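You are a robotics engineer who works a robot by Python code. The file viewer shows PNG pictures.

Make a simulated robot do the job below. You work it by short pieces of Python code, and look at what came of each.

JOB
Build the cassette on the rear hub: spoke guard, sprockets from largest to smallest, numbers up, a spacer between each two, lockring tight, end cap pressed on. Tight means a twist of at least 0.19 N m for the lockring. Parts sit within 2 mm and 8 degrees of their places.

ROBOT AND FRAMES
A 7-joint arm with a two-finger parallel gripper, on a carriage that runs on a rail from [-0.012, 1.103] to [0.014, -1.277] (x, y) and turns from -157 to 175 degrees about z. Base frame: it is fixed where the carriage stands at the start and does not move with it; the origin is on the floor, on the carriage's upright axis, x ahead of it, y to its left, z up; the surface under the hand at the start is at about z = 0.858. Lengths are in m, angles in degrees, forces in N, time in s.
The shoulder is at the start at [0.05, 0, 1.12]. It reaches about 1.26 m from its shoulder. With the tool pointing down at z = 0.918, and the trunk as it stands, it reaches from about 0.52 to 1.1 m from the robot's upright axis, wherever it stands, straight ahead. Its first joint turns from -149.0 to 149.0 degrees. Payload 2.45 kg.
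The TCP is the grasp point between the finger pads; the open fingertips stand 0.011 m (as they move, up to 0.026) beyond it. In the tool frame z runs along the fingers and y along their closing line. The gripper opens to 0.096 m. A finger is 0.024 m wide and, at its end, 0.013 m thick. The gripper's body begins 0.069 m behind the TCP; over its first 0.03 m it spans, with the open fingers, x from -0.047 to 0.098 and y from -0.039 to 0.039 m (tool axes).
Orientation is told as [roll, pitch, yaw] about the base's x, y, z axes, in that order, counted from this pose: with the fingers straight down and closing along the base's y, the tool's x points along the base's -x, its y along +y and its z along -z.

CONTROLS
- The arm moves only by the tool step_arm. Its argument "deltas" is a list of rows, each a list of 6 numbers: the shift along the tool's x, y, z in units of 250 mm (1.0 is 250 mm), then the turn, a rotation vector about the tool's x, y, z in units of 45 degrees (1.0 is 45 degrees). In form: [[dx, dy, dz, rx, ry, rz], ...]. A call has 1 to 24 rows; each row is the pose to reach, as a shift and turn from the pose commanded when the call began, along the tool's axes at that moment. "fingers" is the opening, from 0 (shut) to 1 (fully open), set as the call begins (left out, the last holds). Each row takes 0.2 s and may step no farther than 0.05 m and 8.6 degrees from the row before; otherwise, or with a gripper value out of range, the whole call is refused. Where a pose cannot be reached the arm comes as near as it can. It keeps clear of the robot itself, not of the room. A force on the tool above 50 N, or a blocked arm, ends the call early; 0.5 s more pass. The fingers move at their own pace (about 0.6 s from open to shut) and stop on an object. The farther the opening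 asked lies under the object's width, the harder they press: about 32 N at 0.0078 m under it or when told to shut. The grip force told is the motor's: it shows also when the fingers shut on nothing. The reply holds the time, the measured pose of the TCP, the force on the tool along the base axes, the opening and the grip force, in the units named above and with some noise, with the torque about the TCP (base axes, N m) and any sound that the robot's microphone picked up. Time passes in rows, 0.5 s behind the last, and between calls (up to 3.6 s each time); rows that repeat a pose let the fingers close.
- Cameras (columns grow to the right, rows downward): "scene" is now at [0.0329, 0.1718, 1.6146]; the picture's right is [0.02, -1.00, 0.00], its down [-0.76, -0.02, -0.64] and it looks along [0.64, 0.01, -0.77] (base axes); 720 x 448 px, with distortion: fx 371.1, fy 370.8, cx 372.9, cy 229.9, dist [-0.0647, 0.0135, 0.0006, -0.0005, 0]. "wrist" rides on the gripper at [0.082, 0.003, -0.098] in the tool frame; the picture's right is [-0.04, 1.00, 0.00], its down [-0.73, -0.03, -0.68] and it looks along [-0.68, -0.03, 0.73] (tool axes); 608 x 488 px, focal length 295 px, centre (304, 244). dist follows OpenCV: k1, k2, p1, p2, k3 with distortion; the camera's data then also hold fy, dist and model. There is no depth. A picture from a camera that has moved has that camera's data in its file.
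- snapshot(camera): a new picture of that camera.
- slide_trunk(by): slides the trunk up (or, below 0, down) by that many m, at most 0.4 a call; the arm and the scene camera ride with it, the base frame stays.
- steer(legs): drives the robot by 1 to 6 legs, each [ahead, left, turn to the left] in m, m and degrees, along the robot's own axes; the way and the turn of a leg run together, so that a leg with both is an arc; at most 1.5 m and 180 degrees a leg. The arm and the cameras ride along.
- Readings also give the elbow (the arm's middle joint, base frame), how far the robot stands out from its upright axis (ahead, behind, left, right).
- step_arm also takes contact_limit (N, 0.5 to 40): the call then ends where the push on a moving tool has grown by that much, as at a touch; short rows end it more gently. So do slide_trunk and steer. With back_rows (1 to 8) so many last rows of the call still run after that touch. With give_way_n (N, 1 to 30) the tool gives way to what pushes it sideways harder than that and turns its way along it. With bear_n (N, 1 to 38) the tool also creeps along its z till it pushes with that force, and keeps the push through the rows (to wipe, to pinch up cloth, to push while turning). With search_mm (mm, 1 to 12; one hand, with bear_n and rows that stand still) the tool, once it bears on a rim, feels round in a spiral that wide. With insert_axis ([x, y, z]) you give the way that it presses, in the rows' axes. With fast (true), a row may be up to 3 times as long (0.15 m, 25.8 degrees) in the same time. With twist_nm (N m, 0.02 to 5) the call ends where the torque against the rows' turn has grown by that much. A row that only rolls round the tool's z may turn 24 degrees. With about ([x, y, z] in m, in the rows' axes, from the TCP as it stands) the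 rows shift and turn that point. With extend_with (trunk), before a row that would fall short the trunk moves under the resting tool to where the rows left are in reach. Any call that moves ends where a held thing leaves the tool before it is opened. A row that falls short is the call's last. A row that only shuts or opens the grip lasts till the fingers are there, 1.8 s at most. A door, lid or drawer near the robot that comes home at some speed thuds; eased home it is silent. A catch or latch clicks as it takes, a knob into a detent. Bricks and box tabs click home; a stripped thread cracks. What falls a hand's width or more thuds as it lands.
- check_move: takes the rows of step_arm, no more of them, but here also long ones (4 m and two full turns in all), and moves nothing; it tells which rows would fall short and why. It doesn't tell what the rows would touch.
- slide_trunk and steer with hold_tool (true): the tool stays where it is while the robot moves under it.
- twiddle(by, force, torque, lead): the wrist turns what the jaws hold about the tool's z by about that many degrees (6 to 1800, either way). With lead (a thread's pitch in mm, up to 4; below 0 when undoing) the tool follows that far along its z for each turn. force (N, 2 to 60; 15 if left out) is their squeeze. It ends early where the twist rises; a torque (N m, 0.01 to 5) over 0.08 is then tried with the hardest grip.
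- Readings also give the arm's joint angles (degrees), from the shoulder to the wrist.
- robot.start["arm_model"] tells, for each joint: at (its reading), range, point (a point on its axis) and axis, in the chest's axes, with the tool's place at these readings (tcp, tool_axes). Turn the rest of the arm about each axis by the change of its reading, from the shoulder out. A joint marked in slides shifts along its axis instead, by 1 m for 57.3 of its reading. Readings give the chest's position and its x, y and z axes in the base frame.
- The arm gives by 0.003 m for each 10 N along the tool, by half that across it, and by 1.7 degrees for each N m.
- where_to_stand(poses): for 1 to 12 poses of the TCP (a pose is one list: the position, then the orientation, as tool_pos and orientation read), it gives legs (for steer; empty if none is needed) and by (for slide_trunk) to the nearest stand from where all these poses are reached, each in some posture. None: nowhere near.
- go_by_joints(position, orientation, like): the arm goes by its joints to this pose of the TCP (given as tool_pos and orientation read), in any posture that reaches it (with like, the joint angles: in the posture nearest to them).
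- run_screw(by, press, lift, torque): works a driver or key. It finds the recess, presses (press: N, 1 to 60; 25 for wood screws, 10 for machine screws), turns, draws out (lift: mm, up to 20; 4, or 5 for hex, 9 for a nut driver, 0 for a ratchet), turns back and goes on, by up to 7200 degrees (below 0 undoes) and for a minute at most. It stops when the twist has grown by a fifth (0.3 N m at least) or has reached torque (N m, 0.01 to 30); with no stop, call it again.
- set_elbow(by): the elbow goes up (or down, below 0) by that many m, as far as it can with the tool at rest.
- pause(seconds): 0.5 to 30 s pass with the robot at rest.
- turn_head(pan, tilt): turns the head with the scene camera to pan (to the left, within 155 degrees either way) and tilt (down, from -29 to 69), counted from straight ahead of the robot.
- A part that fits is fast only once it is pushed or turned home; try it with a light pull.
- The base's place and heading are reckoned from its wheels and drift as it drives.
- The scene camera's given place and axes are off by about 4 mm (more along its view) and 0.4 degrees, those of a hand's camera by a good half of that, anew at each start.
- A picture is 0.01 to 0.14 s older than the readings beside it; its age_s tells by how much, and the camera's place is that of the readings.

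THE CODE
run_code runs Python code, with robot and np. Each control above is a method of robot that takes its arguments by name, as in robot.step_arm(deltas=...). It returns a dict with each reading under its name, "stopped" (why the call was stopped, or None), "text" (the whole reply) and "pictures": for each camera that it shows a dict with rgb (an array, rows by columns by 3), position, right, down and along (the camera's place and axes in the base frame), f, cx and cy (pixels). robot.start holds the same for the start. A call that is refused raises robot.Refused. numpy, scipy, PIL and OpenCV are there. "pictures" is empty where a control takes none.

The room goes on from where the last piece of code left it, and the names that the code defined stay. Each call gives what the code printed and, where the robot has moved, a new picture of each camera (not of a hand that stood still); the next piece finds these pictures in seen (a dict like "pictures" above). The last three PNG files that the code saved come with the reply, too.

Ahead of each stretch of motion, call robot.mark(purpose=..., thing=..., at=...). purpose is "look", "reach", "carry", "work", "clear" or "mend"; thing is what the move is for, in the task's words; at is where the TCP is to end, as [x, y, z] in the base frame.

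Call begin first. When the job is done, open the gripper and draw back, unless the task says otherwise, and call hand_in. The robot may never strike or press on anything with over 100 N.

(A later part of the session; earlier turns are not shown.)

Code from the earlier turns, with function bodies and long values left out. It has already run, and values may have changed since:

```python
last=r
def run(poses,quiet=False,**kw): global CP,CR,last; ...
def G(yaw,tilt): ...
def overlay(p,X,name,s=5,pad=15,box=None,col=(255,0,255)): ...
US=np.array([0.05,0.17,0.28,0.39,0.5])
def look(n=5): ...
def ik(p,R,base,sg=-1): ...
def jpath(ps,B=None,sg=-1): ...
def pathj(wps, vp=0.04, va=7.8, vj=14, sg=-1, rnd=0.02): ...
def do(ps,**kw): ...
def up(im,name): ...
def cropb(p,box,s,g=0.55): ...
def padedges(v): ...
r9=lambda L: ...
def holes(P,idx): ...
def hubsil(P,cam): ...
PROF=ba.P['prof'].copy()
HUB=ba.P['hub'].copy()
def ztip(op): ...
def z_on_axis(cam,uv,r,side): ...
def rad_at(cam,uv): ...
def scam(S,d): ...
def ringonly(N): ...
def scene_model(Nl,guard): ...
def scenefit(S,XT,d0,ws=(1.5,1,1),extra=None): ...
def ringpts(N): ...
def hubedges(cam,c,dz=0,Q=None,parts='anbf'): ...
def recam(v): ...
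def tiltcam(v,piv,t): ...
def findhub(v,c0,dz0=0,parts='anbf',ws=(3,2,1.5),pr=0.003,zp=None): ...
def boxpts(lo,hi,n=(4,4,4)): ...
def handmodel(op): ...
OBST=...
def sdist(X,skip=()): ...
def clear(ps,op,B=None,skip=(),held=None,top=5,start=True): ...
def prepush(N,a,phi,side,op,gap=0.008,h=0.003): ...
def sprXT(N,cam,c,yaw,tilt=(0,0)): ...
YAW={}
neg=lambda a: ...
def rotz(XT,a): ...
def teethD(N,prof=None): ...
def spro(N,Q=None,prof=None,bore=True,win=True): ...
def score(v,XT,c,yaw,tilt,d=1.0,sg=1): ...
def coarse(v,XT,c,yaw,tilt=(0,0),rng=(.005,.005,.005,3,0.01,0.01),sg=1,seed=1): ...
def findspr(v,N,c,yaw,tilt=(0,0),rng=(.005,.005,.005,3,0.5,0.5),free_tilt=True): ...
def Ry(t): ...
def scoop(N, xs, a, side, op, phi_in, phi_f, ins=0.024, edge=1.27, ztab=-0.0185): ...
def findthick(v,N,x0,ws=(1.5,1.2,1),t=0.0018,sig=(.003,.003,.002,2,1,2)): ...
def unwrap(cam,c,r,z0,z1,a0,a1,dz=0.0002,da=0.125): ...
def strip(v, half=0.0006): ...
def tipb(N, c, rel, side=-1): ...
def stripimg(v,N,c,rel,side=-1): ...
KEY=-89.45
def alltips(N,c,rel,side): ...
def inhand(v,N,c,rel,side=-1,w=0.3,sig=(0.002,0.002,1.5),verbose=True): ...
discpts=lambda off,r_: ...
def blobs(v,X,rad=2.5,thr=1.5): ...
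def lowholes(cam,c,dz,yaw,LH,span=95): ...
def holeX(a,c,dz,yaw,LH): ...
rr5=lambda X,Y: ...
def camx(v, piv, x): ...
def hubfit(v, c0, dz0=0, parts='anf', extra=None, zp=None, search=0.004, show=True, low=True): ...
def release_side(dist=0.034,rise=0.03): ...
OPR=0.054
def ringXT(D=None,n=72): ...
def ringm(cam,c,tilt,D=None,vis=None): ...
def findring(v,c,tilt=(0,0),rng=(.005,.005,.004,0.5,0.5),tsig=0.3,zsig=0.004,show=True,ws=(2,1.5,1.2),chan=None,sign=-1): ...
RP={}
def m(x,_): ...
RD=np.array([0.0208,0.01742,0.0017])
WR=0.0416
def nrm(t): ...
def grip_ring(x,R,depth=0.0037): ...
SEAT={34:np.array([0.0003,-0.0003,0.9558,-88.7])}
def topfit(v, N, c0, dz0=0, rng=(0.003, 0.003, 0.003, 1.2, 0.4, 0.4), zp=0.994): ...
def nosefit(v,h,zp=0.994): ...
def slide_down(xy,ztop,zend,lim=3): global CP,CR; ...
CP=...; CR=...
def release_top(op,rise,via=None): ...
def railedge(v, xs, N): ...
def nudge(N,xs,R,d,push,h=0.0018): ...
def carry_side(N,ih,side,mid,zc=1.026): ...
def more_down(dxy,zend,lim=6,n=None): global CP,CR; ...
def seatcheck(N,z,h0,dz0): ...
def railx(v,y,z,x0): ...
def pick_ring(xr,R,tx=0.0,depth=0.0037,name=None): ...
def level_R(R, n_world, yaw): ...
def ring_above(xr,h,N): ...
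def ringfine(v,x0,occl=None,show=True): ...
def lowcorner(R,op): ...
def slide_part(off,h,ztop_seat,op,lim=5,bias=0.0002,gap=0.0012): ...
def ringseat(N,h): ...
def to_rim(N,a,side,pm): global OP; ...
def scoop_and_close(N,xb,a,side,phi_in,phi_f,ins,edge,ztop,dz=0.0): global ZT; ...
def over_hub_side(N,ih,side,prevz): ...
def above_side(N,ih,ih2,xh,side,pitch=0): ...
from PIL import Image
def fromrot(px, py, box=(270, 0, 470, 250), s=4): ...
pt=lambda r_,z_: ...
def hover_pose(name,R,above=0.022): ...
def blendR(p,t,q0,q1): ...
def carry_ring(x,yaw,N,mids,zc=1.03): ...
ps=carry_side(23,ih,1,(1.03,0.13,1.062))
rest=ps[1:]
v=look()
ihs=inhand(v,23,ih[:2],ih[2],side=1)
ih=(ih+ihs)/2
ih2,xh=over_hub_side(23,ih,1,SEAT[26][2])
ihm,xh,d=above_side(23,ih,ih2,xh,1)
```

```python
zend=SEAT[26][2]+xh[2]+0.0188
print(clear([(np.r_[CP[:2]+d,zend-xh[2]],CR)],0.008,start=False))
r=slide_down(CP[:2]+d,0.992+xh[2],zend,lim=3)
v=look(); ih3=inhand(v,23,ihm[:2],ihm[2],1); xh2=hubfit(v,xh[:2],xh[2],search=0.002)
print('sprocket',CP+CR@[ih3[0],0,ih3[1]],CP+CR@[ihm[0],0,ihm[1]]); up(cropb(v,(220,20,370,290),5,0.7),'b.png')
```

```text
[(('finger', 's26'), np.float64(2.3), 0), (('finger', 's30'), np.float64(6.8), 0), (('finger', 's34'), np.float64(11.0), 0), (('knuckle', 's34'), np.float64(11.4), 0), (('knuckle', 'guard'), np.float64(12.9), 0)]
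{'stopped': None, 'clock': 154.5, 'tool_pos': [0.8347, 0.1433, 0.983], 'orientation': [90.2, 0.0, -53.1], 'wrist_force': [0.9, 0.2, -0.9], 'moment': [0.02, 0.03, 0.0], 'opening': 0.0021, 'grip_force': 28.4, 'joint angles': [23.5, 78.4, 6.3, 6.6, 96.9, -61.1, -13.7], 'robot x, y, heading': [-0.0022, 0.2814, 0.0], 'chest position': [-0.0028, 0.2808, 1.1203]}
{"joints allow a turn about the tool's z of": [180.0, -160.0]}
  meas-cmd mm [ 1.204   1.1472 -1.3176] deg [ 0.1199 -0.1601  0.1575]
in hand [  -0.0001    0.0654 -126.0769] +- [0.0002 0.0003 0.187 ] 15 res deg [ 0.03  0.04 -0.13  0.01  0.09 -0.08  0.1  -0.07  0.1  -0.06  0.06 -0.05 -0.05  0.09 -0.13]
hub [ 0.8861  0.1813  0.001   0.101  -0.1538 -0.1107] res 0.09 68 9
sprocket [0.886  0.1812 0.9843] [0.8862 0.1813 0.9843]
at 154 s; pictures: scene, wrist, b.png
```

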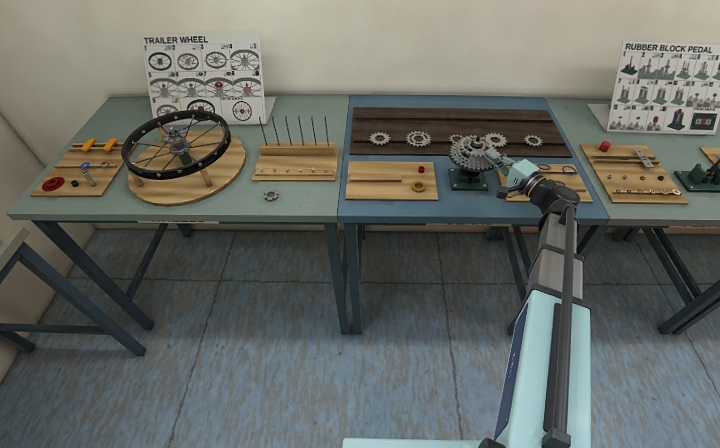

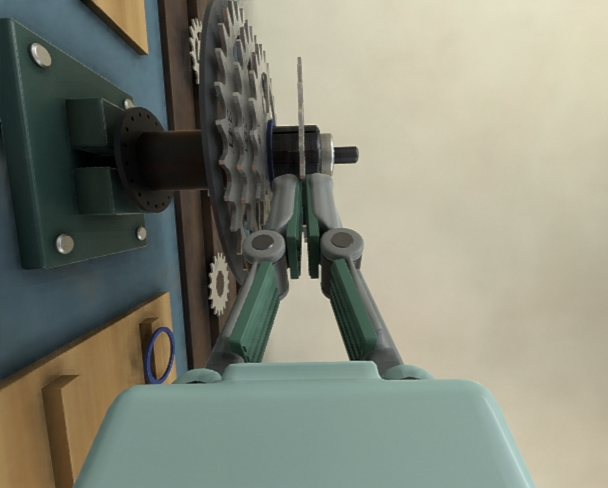

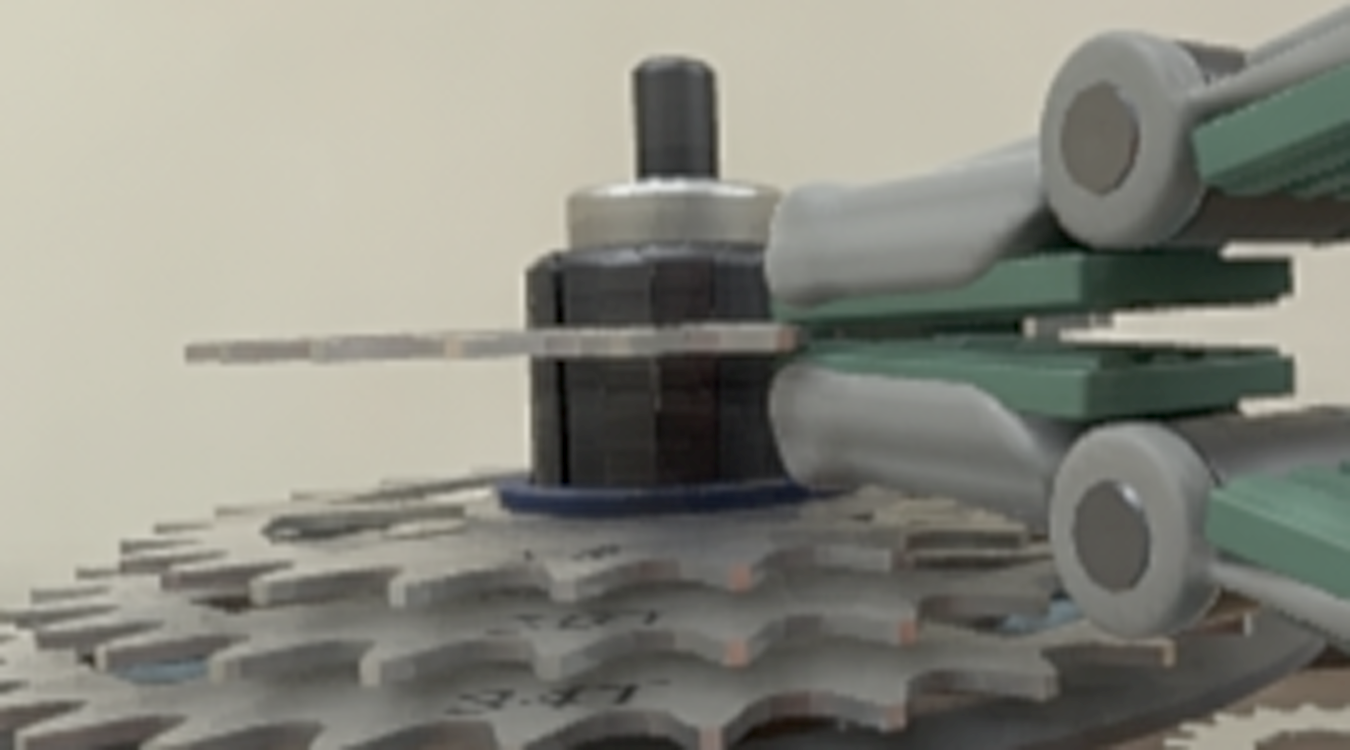

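```python
z=CR[:,2]; p=CP.copy()
ps=[(p,CR),(p,CR)]+[(p-z*d_,CR) for d_ in(0.005,0.013,0.021)]+[(p-z*0.028+[0,0,0.012],CR),(p-z*0.03+[0,0,0.03],CR)]
robot.mark(purpose='clear',thing='23-tooth sprocket',at=list(map(float,ps[-1][0])))
r=run(ps,fingers=0.008/0.096)
v=seatcheck(23,0.969,xh2[:2],0.002); up(cropb(v,(130,0,350,270),4,0.7),'b.png')
```

```text
{'stopped': None, 'clock': 156.5, 'tool_pos': [0.8106, 0.1232, 1.0132], 'orientation': [90.1, 0.0, -53.1], 'wrist_force': [-0.1, 0.3, -0.3], 'moment': [-0.03, -0.01, -0.04], 'opening': 0.0081, 'grip_force': 0.0, 'joint angles': [25.9, 80.7, 5.7, 6.0, 95.0, -63.2, -10.7], 'robot x, y, heading': [-0.0022, 0.2814, 0.0], 'chest position': [-0.0028, 0.2809, 1.1203]}
{"joints allow a turn about the tool's z of": [180.0, -160.0]}
  meas-cmd mm [ 1.144  -1.0063 -1.1176] deg [ 0.0599 -0.0801  0.1575]
hub [ 0.8866  0.1821  0.0019  0.0495 -0.1189 -0.0701] res 0.08 72 9
23 [  0.8867   0.1821   0.9708 -89.6771  -0.0128  -0.0507] score 0.42 res 0.2 [277]
seat [  0.0001  -0.0001   0.9688 -89.6771] tilt [-0.0128 -0.0507]
at 156 s; pictures: scene, wrist, b.png
```

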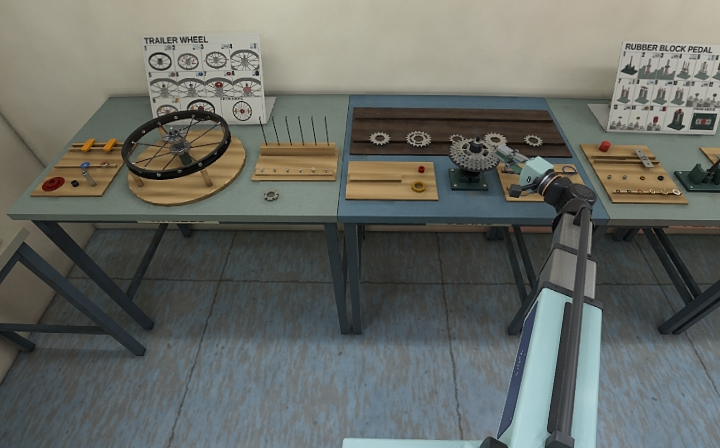

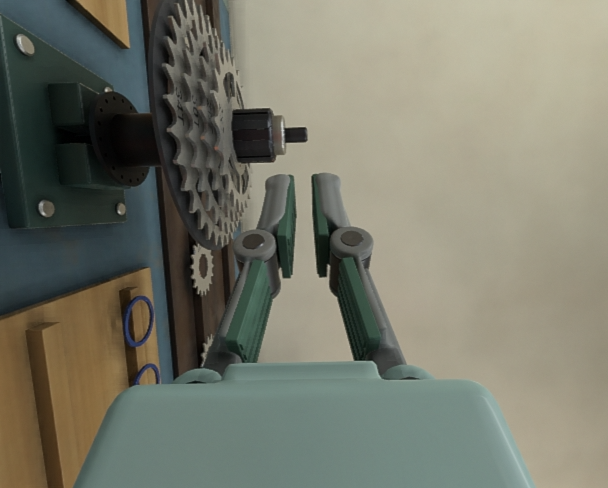

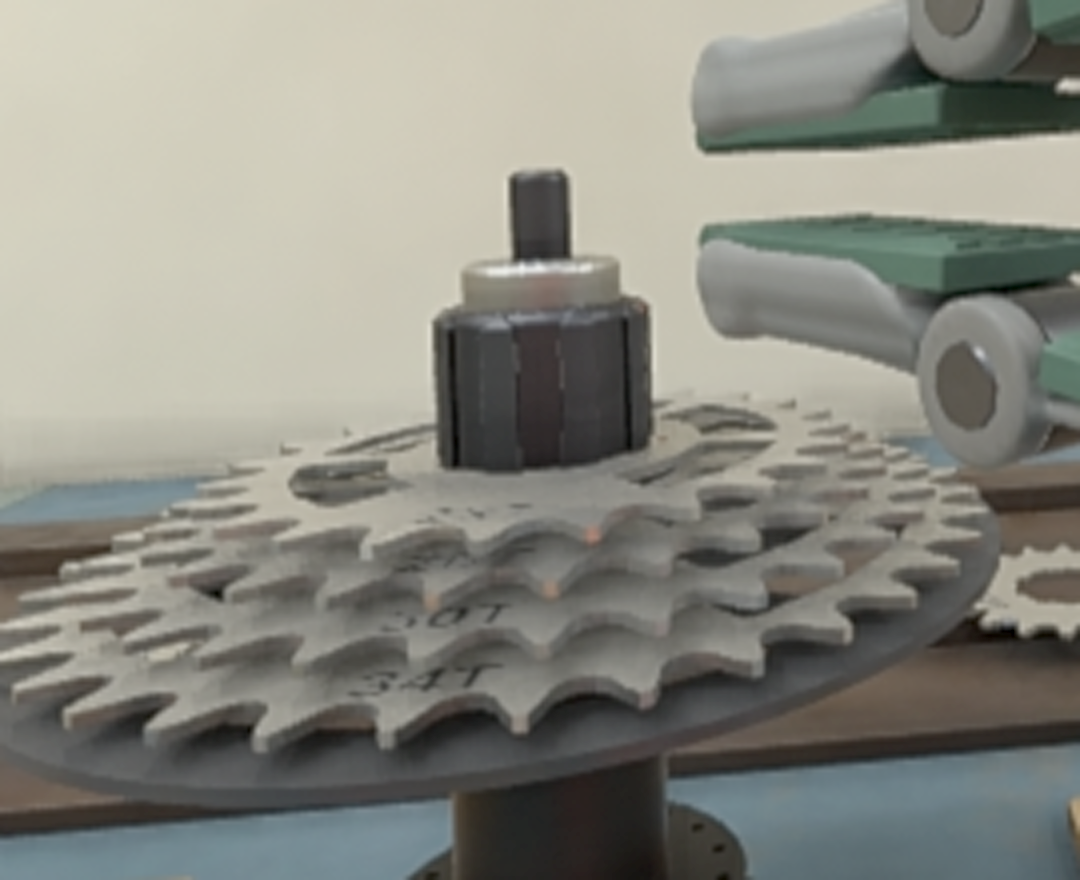

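```python
OBST['hub']=(HUB,0.017,0.88,1.0)
for name in ('A1','A2'):
  for yaw in (-50,-55,-60,-120,-125,55,60):
    R=G(yaw,0); gp=RP[name][:3]-[0,0,RD[2]/2]-R@np.array([0,0,ztip(WR)-0.0037])
    print(name,yaw,[(k,float(d_)) for k,d_,_ in clear([(gp,R)],OPR,skip=(name,'boards','table'),start=False,top=4)])
s=robot.snapshot(camera='scene')['pictures']['scene']
Image.fromarray(s['rgb'][125:215,470:610]).resize((1400,900),Image.BICUBIC).save('b.png')
X=handmodel(0.008); overlay(s,np.vstack([X[k][:,:3]@CR.T+CP for k in('camera','body')]),'a.png',10,box=(470,125,610,215))
```

```text
A1 -50 [(('finger', 'railA'), 3.9), (('camera', 's23'), 9.3), (('camera', 's26'), 13.5), (('finger', 'A2'), 15.8)]
A1 -55 [(('finger', 'railA'), 6.2), (('camera', 's23'), 9.3), (('camera', 's26'), 13.5), (('camera', 's30'), 17.9)]
A1 -60 [(('finger', 'railA'), 8.3), (('camera', 's23'), 9.3), (('camera', 's26'), 13.5), (('camera', 's30'), 17.9)]
A1 -120 [(('finger', 'railA'), 8.3), (('body', 'guard'), 17.4), (('body', 's34'), 17.9), (('finger', 'A2'), 19.3)]
A1 -125 [(('finger', 'railA'), 6.2), (('finger', 'A2'), 15.9), (('body', 'guard'), 17.2), (('body', 's34'), 17.7)]
A1 55 [(('finger', 'railA'), 6.2), (('body', 's34'), 10.6), (('body', 'guard'), 11.2), (('finger', 'A2'), 15.9)]
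A1 60 [(('finger', 'railA'), 8.3), (('body', 's34'), 9.6), (('body', 'guard'), 10.4), (('body', 's30'), 17.3)]
A2 -50 [(('finger', 'railA'), 4.7), (('finger', 'A1'), 14.9), (('finger', 'A3'), 19.2), (('finger', 'B3'), 28.8)]
A2 -55 [(('finger', 'railA'), 6.9), (('finger', 'A1'), 18.3), (('finger', 'A3'), 21.7), (('finger', 'B3'), 28.3)]
A2 -60 [(('finger', 'railA'), 9.1), (('finger', 'A1'), 21.6), (('finger', 'A3'), 24.3), (('finger', 'B3'), 28.4)]
A2 -120 [(('finger', 'A3'), -0.8), (('finger', 'railA'), 9.1), (('finger', 'A1'), 22.7), (('finger', 'railB'), 30.5)]
A2 -125 [(('finger', 'A3'), -4.0), (('finger', 'railA'), 6.9), (('finger', 'A1'), 20.0), (('finger', 'railB'), 31.5)]
A2 55 [(('finger', 'A3'), -4.0), (('finger', 'railA'), 6.9), (('finger', 'A1'), 20.0), (('finger', 'railB'), 31.5)]
A2 60 [(('finger', 'A3'), -0.8), (('finger', 'railA'), 9.1), (('finger', 'A1'), 22.7), (('finger', 'railB'), 30.5)]
at 156 s; pictures: b.png, a.png
```

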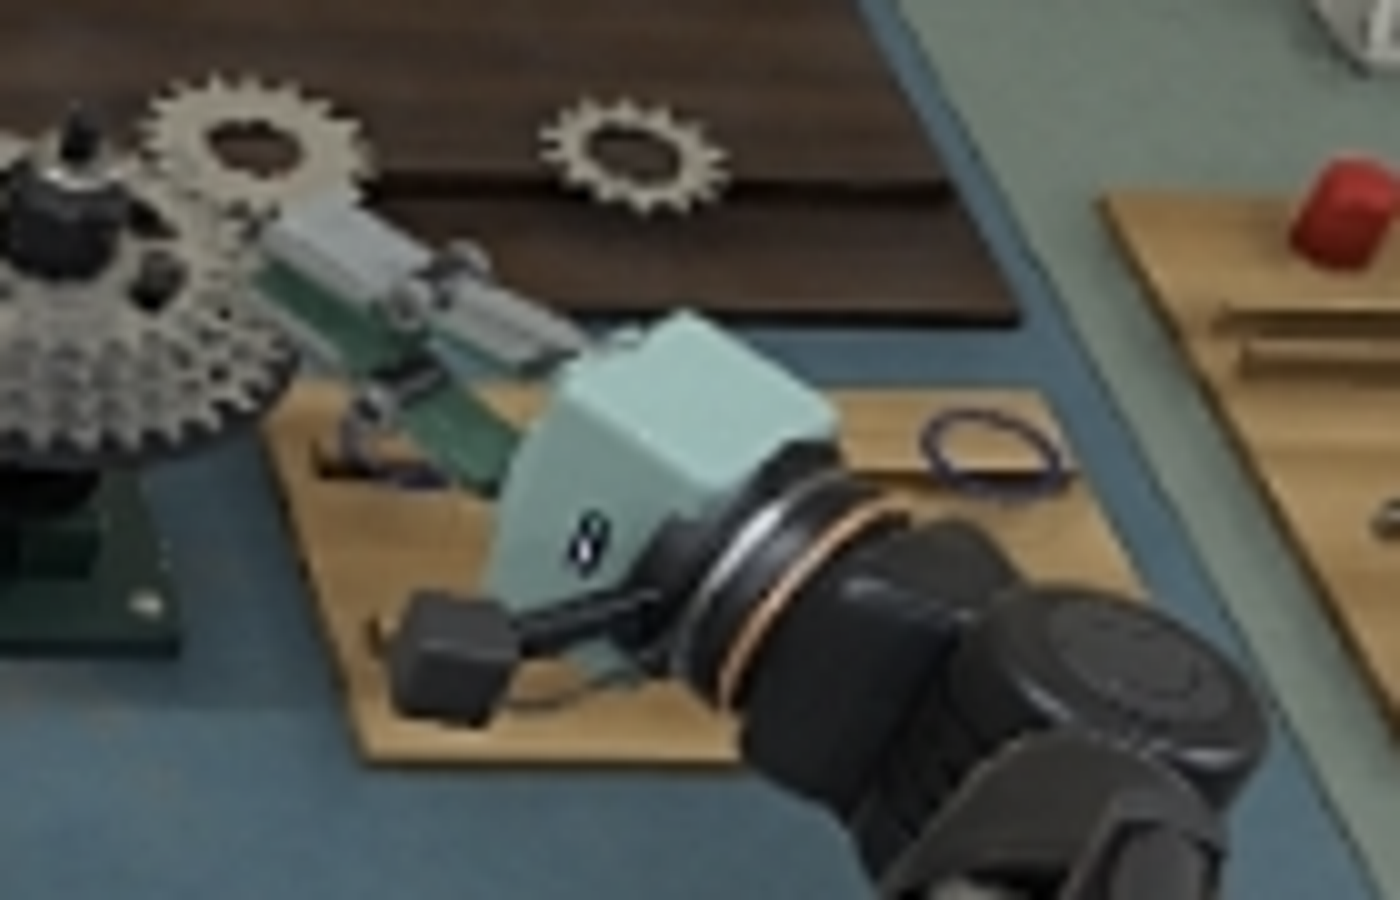

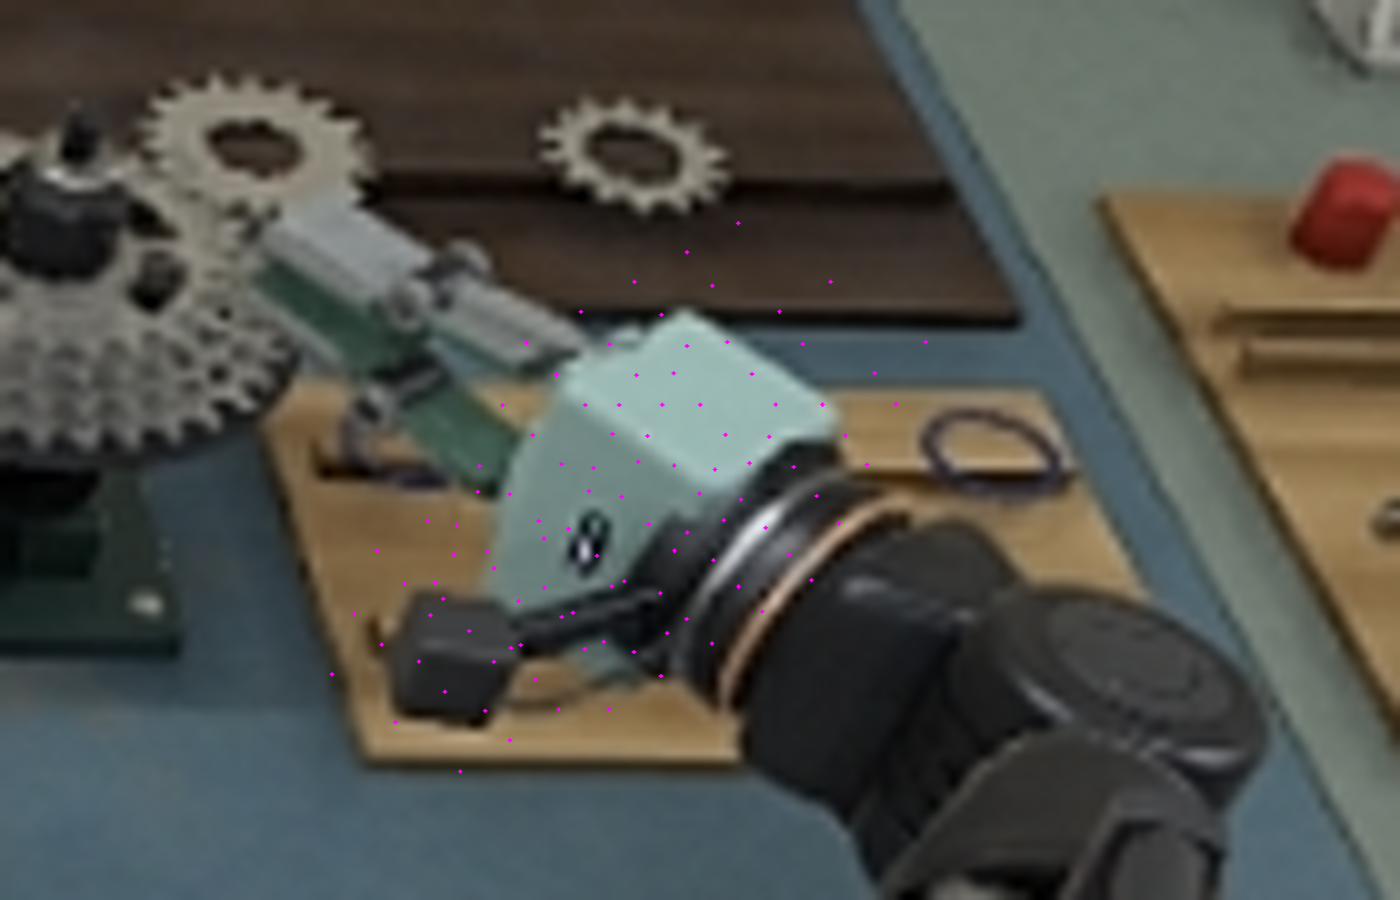

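```python
R=G(-60,0); ph=hover_pose('A2',R); B=last['chest position']
q0=ik(CP,CR,B,-1); q1=ik(ph,R,B,-1); print(q0,q1)
P1=(0.835,0.05,1.02); P2=(0.905,-0.015,0.975)
wps=[(P1,blendR(P1,0.35,q0,q1)),(P2,blendR(P2,0.78,q0,q1)),(ph,R)]
ps=pathj(wps,0.04,7.8); cl=clear(ps,OPR,top=6); print(len(ps),cl); print(jpath(ps).round(1)[::3])
if cl[0][1]>8:
    robot.mark(purpose='reach',thing='spacer',at=list(map(float,ph)))
    r=do(ps,fingers=OPR/0.096)
    v=look(); xr=findring(v,RP['A2'][:3])
    overlay(v,ringm(v,xr[:3],xr[3:5])[0],'a.png',None,pad=60)
```

```text
[ 25.9328  80.8034   0.6631  94.7207 -63.0552 -10.3197] [ 18.8608  90.7026   0.9242   0.     -90.7026  41.1466]
13 [(('finger', 's30'), np.float64(16.9), 0), (('finger', 's34'), np.float64(18.8), 0.3), (('finger', 's26'), np.float64(19.5), 0), (('finger', 'A2'), np.float64(20.3), 13), (('finger', 'guard'), np.float64(23.0), 0.7), (('finger', 's23'), np.float64(23.4), 0)]
[[ 26.8  82.2   0.7  89.8 -64.5  -7.6]
 [ 29.   89.5   0.7  62.6 -72.4   7.2]
 [ 26.8  92.7   0.8  38.9 -79.3  20. ]
 [ 23.   93.2   0.9  17.  -85.7  31.9]
 [ 18.9  90.7   0.9   0.  -90.7  41.1]]
{'stopped': None, 'clock': 159.6, 'tool_pos': [0.923, -0.0188, 0.9146], 'orientation': [0.3, 0.1, -60.0], 'wrist_force': [-0.7, -0.2, 0.2], 'moment': [0.01, -0.01, 0.0], 'opening': 0.054, 'grip_force': 0.1, 'joint angles': [18.9, 90.7, 13.2, 13.5, 0.2, -90.6, 41.0], 'robot x, y, heading': [-0.0022, 0.2813, 0.0], 'chest position': [-0.0029, 0.2808, 1.1203]}
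{"joints allow a turn about the tool's z of": [130.0, -210.0]}
  meas-cmd mm [ 1.3028 -0.9606 -0.4334] deg [ 0.2366 -0.2098 -0.0003]
ring [ 0.922  -0.0181  0.8705 -0.5459  0.1405] 0.09 [144]
at 160 s; pictures: scene, wrist, a.png
```

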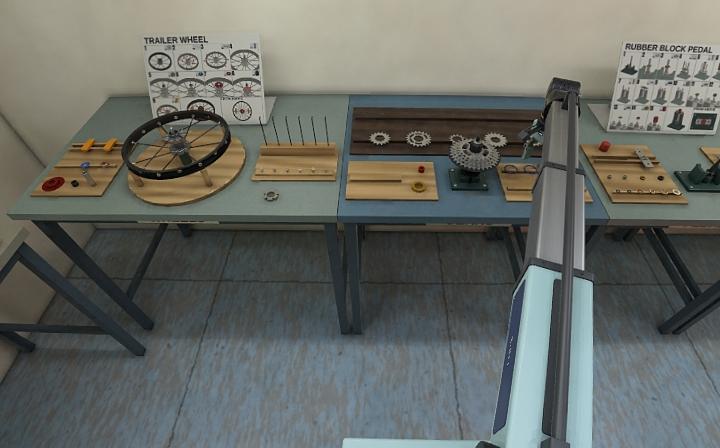

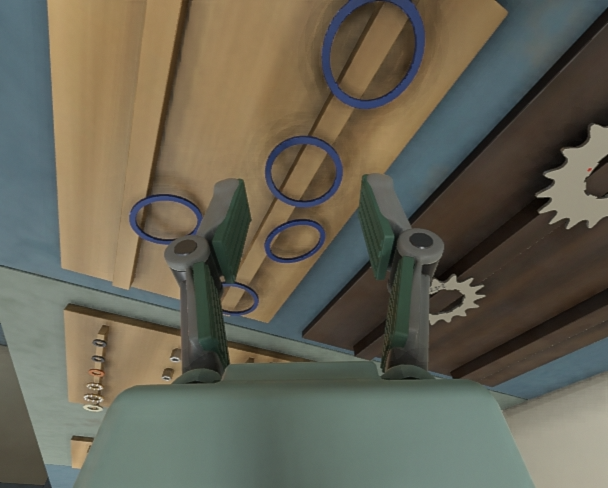

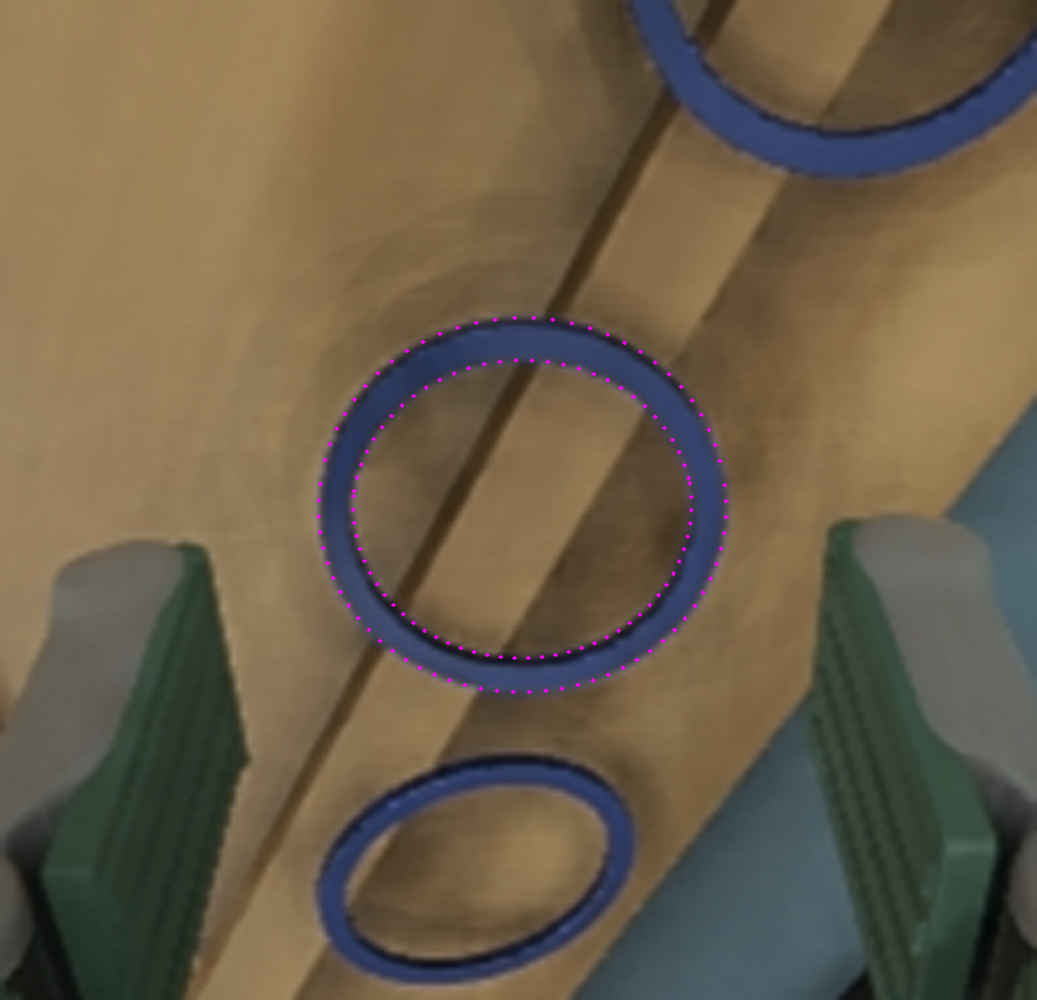

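```python
def grab_flat(xr,name):
    gp=xr[:3]-[0,0,RD[2]/2]-CR@np.array([0,0,ztip(WR)-0.0037])
    cl=clear([(gp,CR)],OPR,skip=(name,),top=4)
    if cl[0][1]<2: print(cl); return None
    robot.mark(purpose='reach',thing='spacer',at=list(map(float,gp)))
    return pick_ring(xr,CR.copy(),0.0,0.0037,name)
x=grab_flat(xr,'A2')
```

```text
[(('finger', 'boards'), np.float64(7.7), 5), (('finger', 'railA'), np.float64(9.4), 4.7), (('finger', 'table'), np.float64(15.5), 5)]
{'stopped': None, 'clock': 161.1, 'tool_pos': [0.9233, -0.0168, 0.8905], 'orientation': [0.3, 0.1, -60.0], 'wrist_force': [0.0, 1.0, -0.3], 'moment': [0.02, 0.01, 0.01], 'opening': 0.054, 'grip_force': 0.1, 'joint angles': [18.9, 89.2, 13.2, 13.5, 0.3, -89.1, 41.1], 'robot x, y, heading': [-0.0022, 0.2814, 0.0], 'chest position': [-0.0028, 0.2808, 1.1203]}
{"joints allow a turn about the tool's z of": [130.0, -210.0]}
  meas-cmd mm [ 1.3165  1.3002 -0.2753] deg [ 0.2366 -0.2098 -0.0003]
{'stopped': None, 'clock': 161.7, 'tool_pos': [0.9233, -0.0168, 0.8904], 'orientation': [0.3, 0.1, -60.0], 'wrist_force': [-0.2, 0.1, 1.2], 'moment': [-0.01, 0.01, -0.02], 'opening': 0.0405, 'grip_force': 11.0, 'joint angles': [18.9, 89.2, 13.2, 13.5, 0.3, -89.1, 41.1], 'robot x, y, heading': [-0.0022, 0.2814, 0.0], 'chest position': [-0.0028, 0.2809, 1.1203]}
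{'mean force': [-0.31, 0.3, 0.29], "joints allow a turn about the tool's z of": [130.0, -210.0]}
  meas-cmd mm [ 1.3165  1.3002 -0.3753] deg [ 0.2366 -0.2098 -0.0003]
ring [ 0.922  -0.0185  0.8709 -0.1223  0.1099] 0.09 [122]
tool [-0.0004 -0.0002  0.0198]
at 162 s; pictures: scene, wrist, a.png
```

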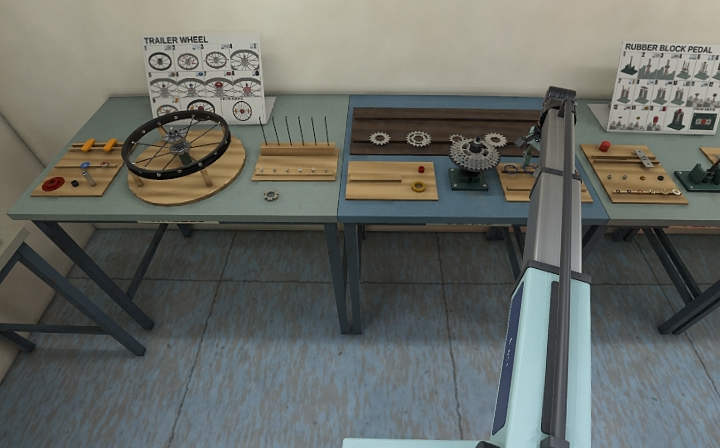

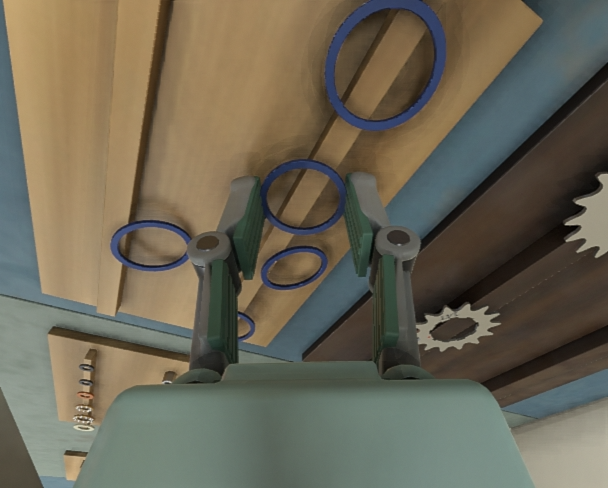

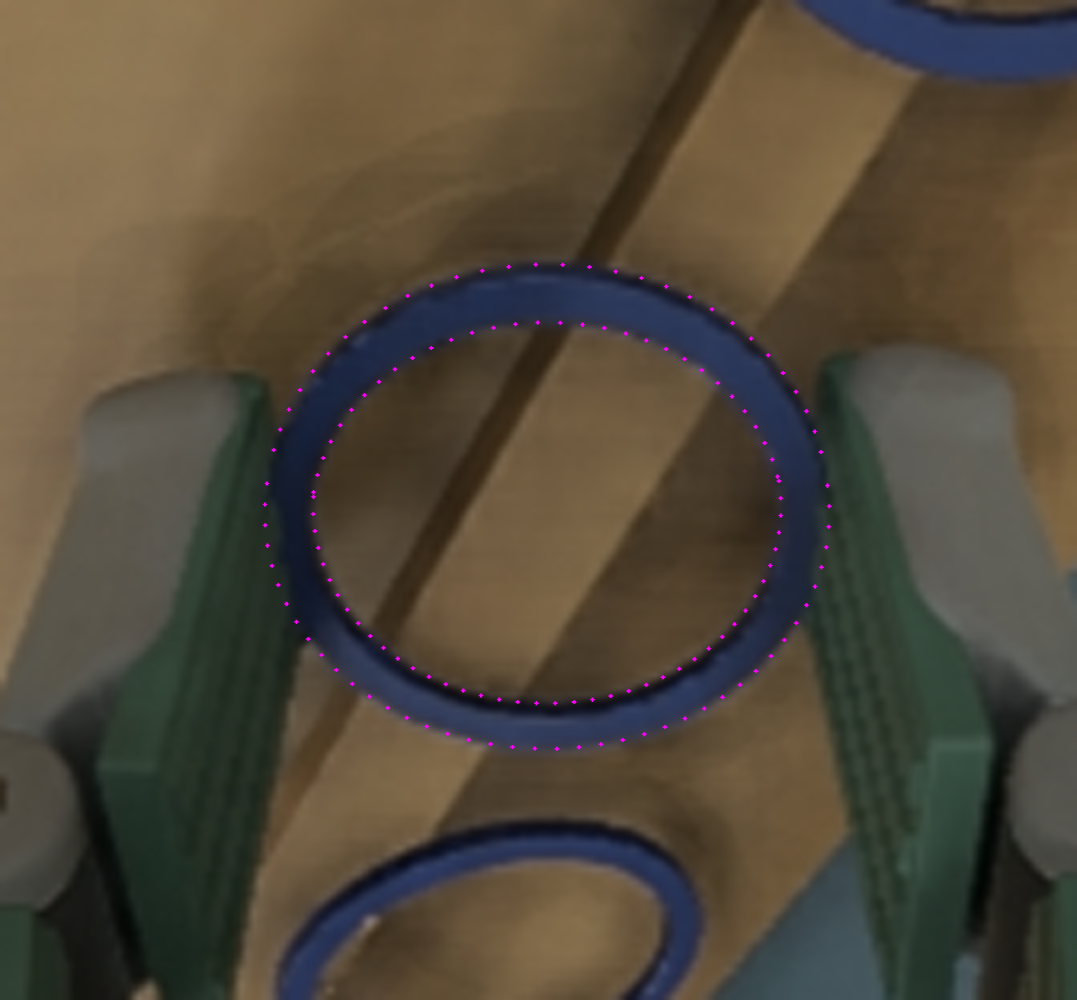

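```python
def ring_to_hub(x,yaw,N,mids):
    ps,off=carry_ring(x,yaw,N,mids)
    cl=clear(ps[1:],WR,start=False,top=1)
    if cl[0][1]<8: return None
    robot.mark(purpose='carry',thing='spacer',at=list(map(float,ps[-1][0])))
    r=do(ps)
    v=look(); xr=findring(v,CP+CR@off,rng=(.002,.002,.002,3,3),tsig=5); xr,t=ringfine(v,xr); h=topfit(v,N,[0.886,0.182],0.001)
    overlay(v,ringm(v,xr[:3],xr[3:5])[0],'a.png',None,pad=60)
    return xr,h,CR.T@(xr[:3]-CP)
out=ring_to_hub(x,-60,23,[((0.908,0.05,1.01),0.6),((0.892,0.14,1.043),0.95)])
```

```text
9 [(('finger', 'axle'), np.float64(17.5), 6.3), (('finger', 'hub'), np.float64(25.2), 7), (('finger', 'A1'), np.float64(50.8), 0), (('finger', 'railA'), np.float64(51.6), 0)]
{'stopped': None, 'clock': 164.1, 'tool_pos': [0.8856, 0.1817, 1.0486], 'orientation': [0.3, 0.1, -60.0], 'wrist_force': [-0.1, 0.2, 0.7], 'moment': [-0.04, 0.04, -0.01], 'opening': 0.0405, 'grip_force': 11.5, 'joint angles': [6.7, 99.8, 11.2, 11.5, 0.2, -99.7, 53.2], 'robot x, y, heading': [-0.0022, 0.2813, 0.0], 'chest position': [-0.0029, 0.2809, 1.1203]}
{"joints allow a turn about the tool's z of": [120.0, -220.0]}
  meas-cmd mm [-0.3146 -0.4495 -1.2475] deg [ 0.1143 -0.1    -0.0003]
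ring [ 0.8859  0.1821  1.0305  0.5053 -0.1513] 0.13 [118]
fine [ 0.886   0.182   1.0304  0.2077 -0.1055 -0.0001  0.0005] 0.11 [119] tool [-0.0002 -0.0001  0.0196]
23 [  0.8864   0.1815   0.969  -89.7727   0.153   -0.0649] score 0.53 res 0.21 [299]
hub [ 0.8863  0.1815  0.0002  0.153  -0.0649 -0.0956]
at 164 s; pictures: scene, wrist, a.png
```

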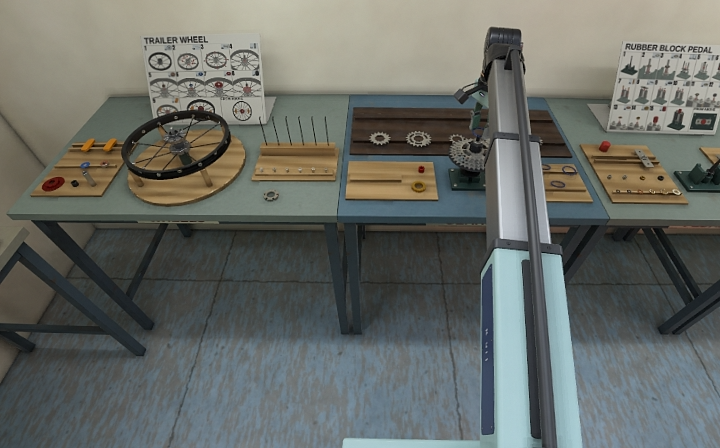

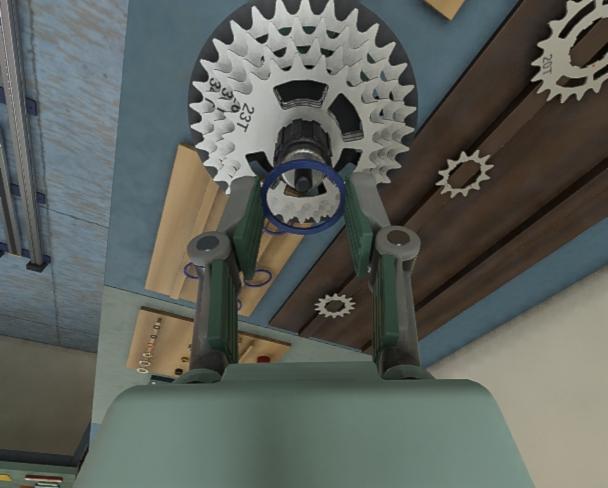

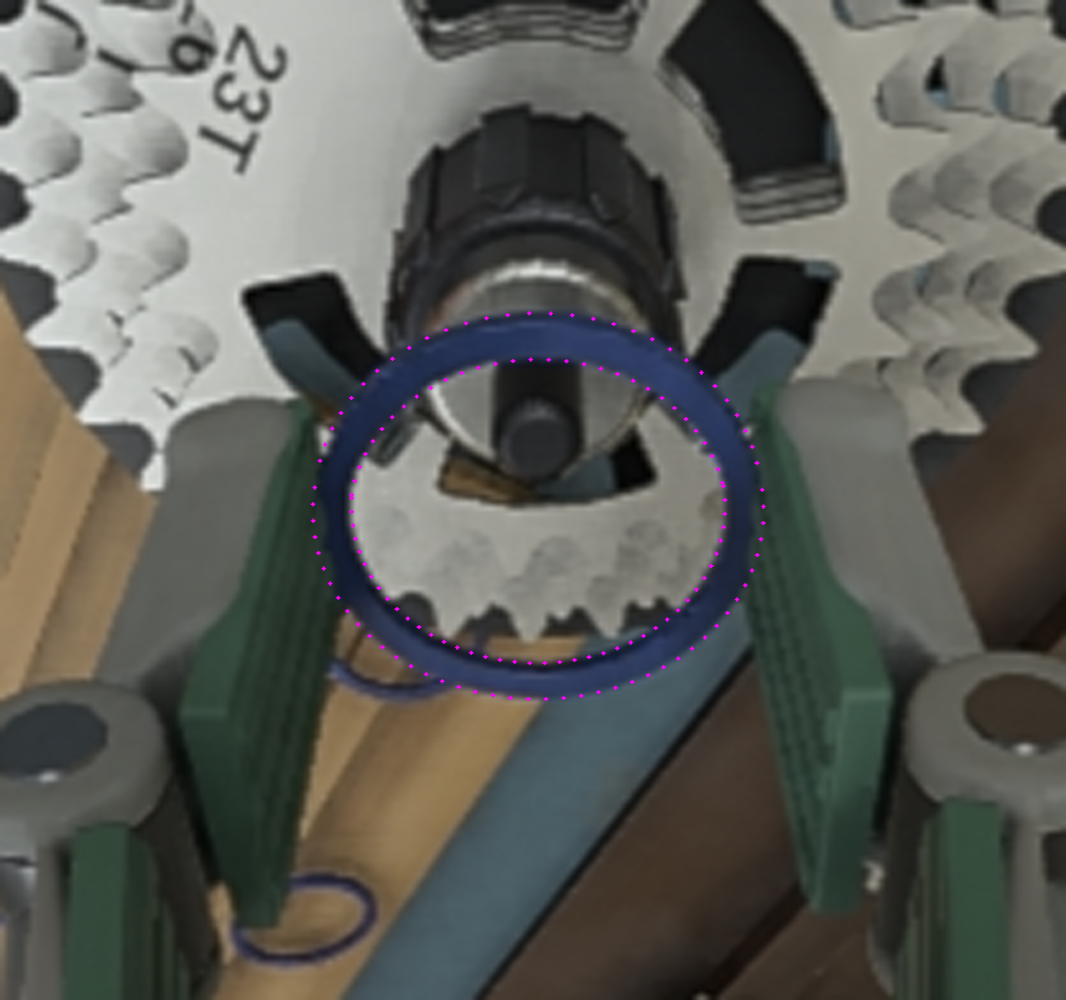

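```python
def ring_down(out,N):
    xr,h,offh=out
    h,off_=ring_above(xr[:5],h,N); d=h[:2]-(CP+CR@offh)[:2]; print('d mm',d*1000)
    if np.linalg.norm(d)>0.0035: return h,None
    r,zend=slide_part(offh,h,SEAT[N][2],WR); print(CP,zend)
    return h,r
h,r=ring_down(out,23)
```

```text
{'stopped': None, 'clock': 165.4, 'tool_pos': [0.888, 0.1833, 1.0144], 'orientation': [0.3, 0.1, -60.0], 'wrist_force': [-0.3, 0.7, 0.6], 'moment': [0.0, -0.02, 0.04], 'opening': 0.0405, 'grip_force': 11.5, 'joint angles': [6.7, 97.5, 11.1, 11.4, 0.2, -97.4, 53.2], 'robot x, y, heading': [-0.0022, 0.2814, 0.0], 'chest position': [-0.0028, 0.2809, 1.1203]}
{"joints allow a turn about the tool's z of": [110.0, -220.0]}
  meas-cmd mm [ 1.7484  1.6394 -1.5065] deg [ 0.1143 -0.1    -0.0003]
23 [  0.8853   0.1801   0.9689 -89.8033  -0.1598  -0.0496] score 0.36 res 0.24 [232]
hub [ 0.8852  0.1802  0.     -0.1598 -0.0496 -0.1262]
ring [ 0.8863  0.1814  0.9963 -0.5628  0.8448] 0.22 [115]
tool [-0.0003 -0.0001  0.0196] ring [0.8863 0.1815 0.9965]
d mm [-1.0906 -1.3086]
{'stopped': None, 'clock': 167.2, 'tool_pos': [0.8861, 0.1809, 0.9942], 'orientation': [0.3, 0.1, -60.0], 'wrist_force': [1.0, 0.7, 2.7], 'moment': [0.02, 0.01, -0.01], 'opening': 0.0391, 'grip_force': 8.7, 'joint angles': [6.8, 96.2, 11.0, 11.3, 0.3, -96.1, 53.1], 'robot x, y, heading': [-0.0022, 0.2813, 0.0], 'chest position': [-0.003, 0.2809, 1.1203]}
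{"joints allow a turn about the tool's z of": [120.0, -220.0]}
  meas-cmd mm [ 1.039   0.3748 -0.8206] deg [ 0.1143 -0.1    -0.0003]
[0.8851 0.1805 0.995 ] 0.9950206396677554
at 167 s; pictures: scene, wrist, a.png
```

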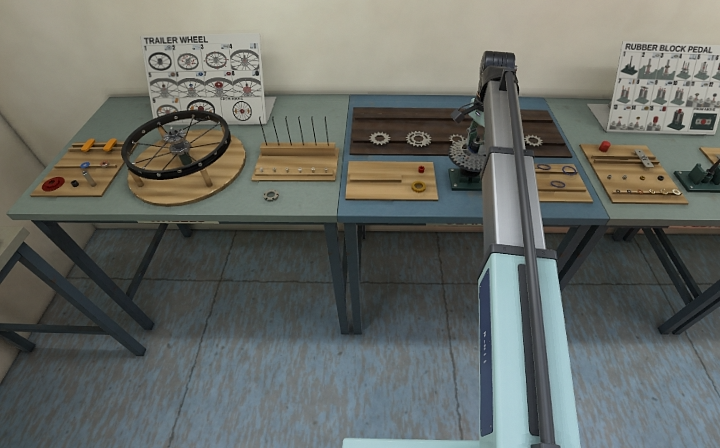

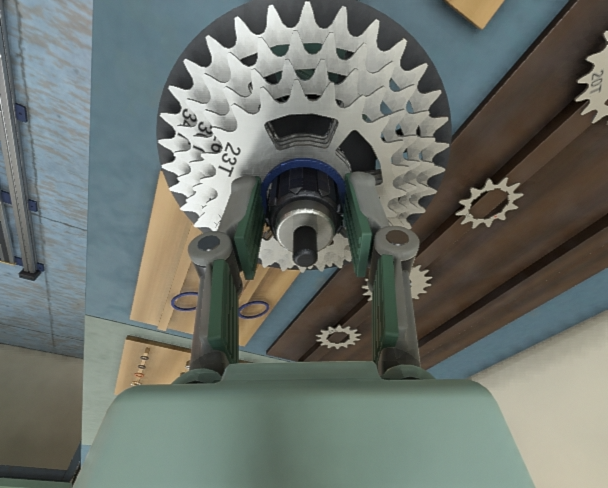

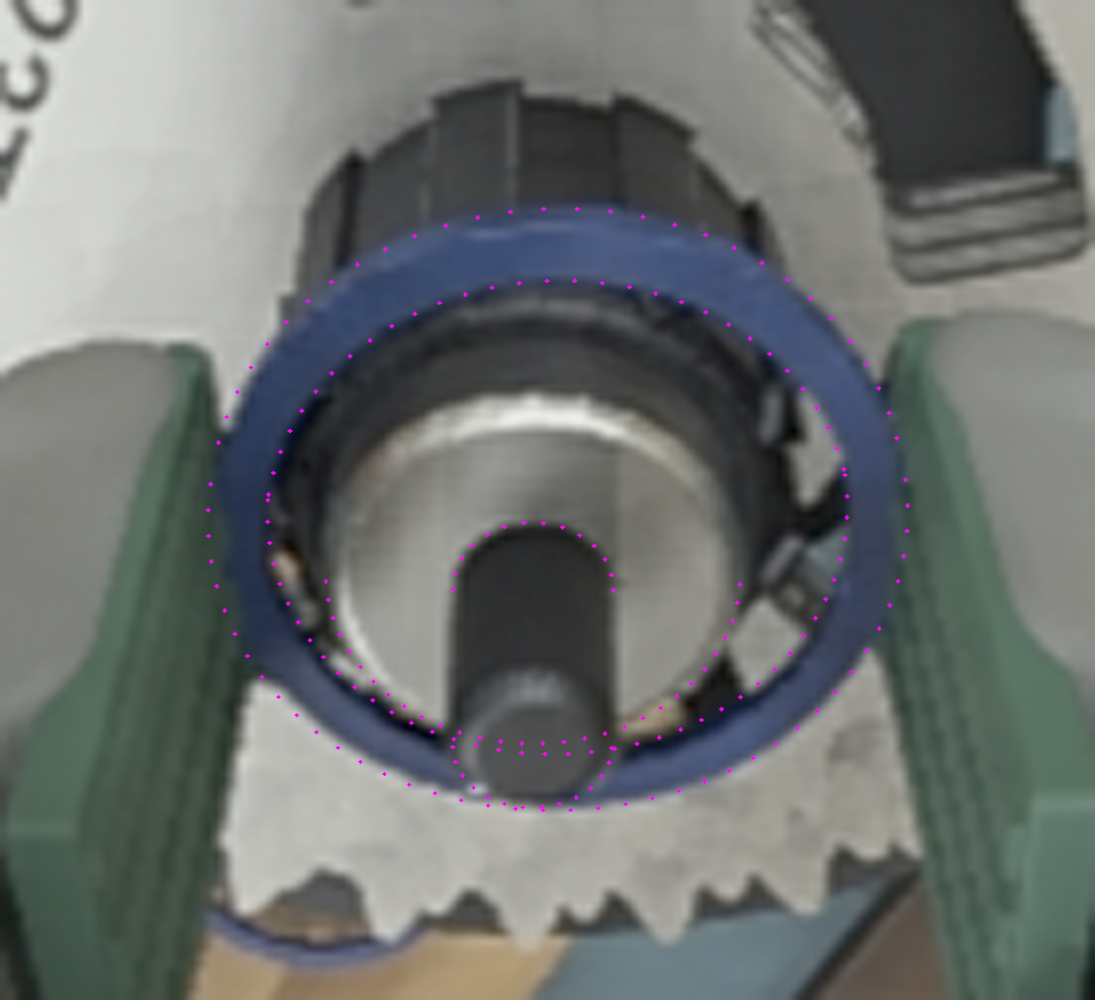

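```python
r=release_top(0.052,0.062); h=ringseat(23,h)
print(PROF.round(4),US.round(3))
for N in (20,18,16,14,12):
    # closing axis is at yaw+90; gaps at YAW+(k+0.5)*360/N
    g_=[(YAW[N]+(k+0.5)*360/N-90+180)%360-180 for k in range(N)]
    print(N,np.round(sorted(y for y in g_ if -140<y<-40),1),'turn',round(KEY-YAW[N],1))
```

```text
{'stopped': None, 'clock': 169.2, 'tool_pos': [0.8857, 0.1815, 1.0552], 'orientation': [0.4, 0.1, -60.0], 'wrist_force': [0.3, -0.4, -0.2], 'moment': [0.03, -0.01, 0.02], 'opening': 0.0515, 'grip_force': 0.0, 'joint angles': [6.8, 100.2, 11.3, 11.5, 0.2, -100.1, 53.2], 'robot x, y, heading': [-0.0022, 0.2814, 0.0], 'chest position': [-0.0029, 0.2809, 1.1203]}
{"joints allow a turn about the tool's z of": [120.0, -220.0]}
  meas-cmd mm [ 0.639   0.9748 -1.8206] deg [ 0.1643 -0.1866 -0.0004]
23 [  0.8862   0.1801   0.9702 -89.732    0.1124  -0.0561] score 0.6 res 0.21 [340]
hub [ 0.8861  0.1802  0.0013  0.1124 -0.0561 -0.0549]
[ 0.0036  0.     -0.0031 -0.0036 -0.004 ] [0.05 0.17 0.28 0.39 0.5 ]
20 [-133.4 -115.4  -97.4  -79.4  -61.4  -43.4] turn -55.1
18 [-139.3 -119.3  -99.3  -79.3  -59.3] turn 69.9
16 [-125.6 -103.1  -80.6  -58.1] turn -20.1
14 [-124.4  -98.6  -72.9  -47.2] turn 34.9
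12 [-129.4  -99.4  -69.4] turn -65.1
at 169 s; pictures: scene, wrist, a.png
```

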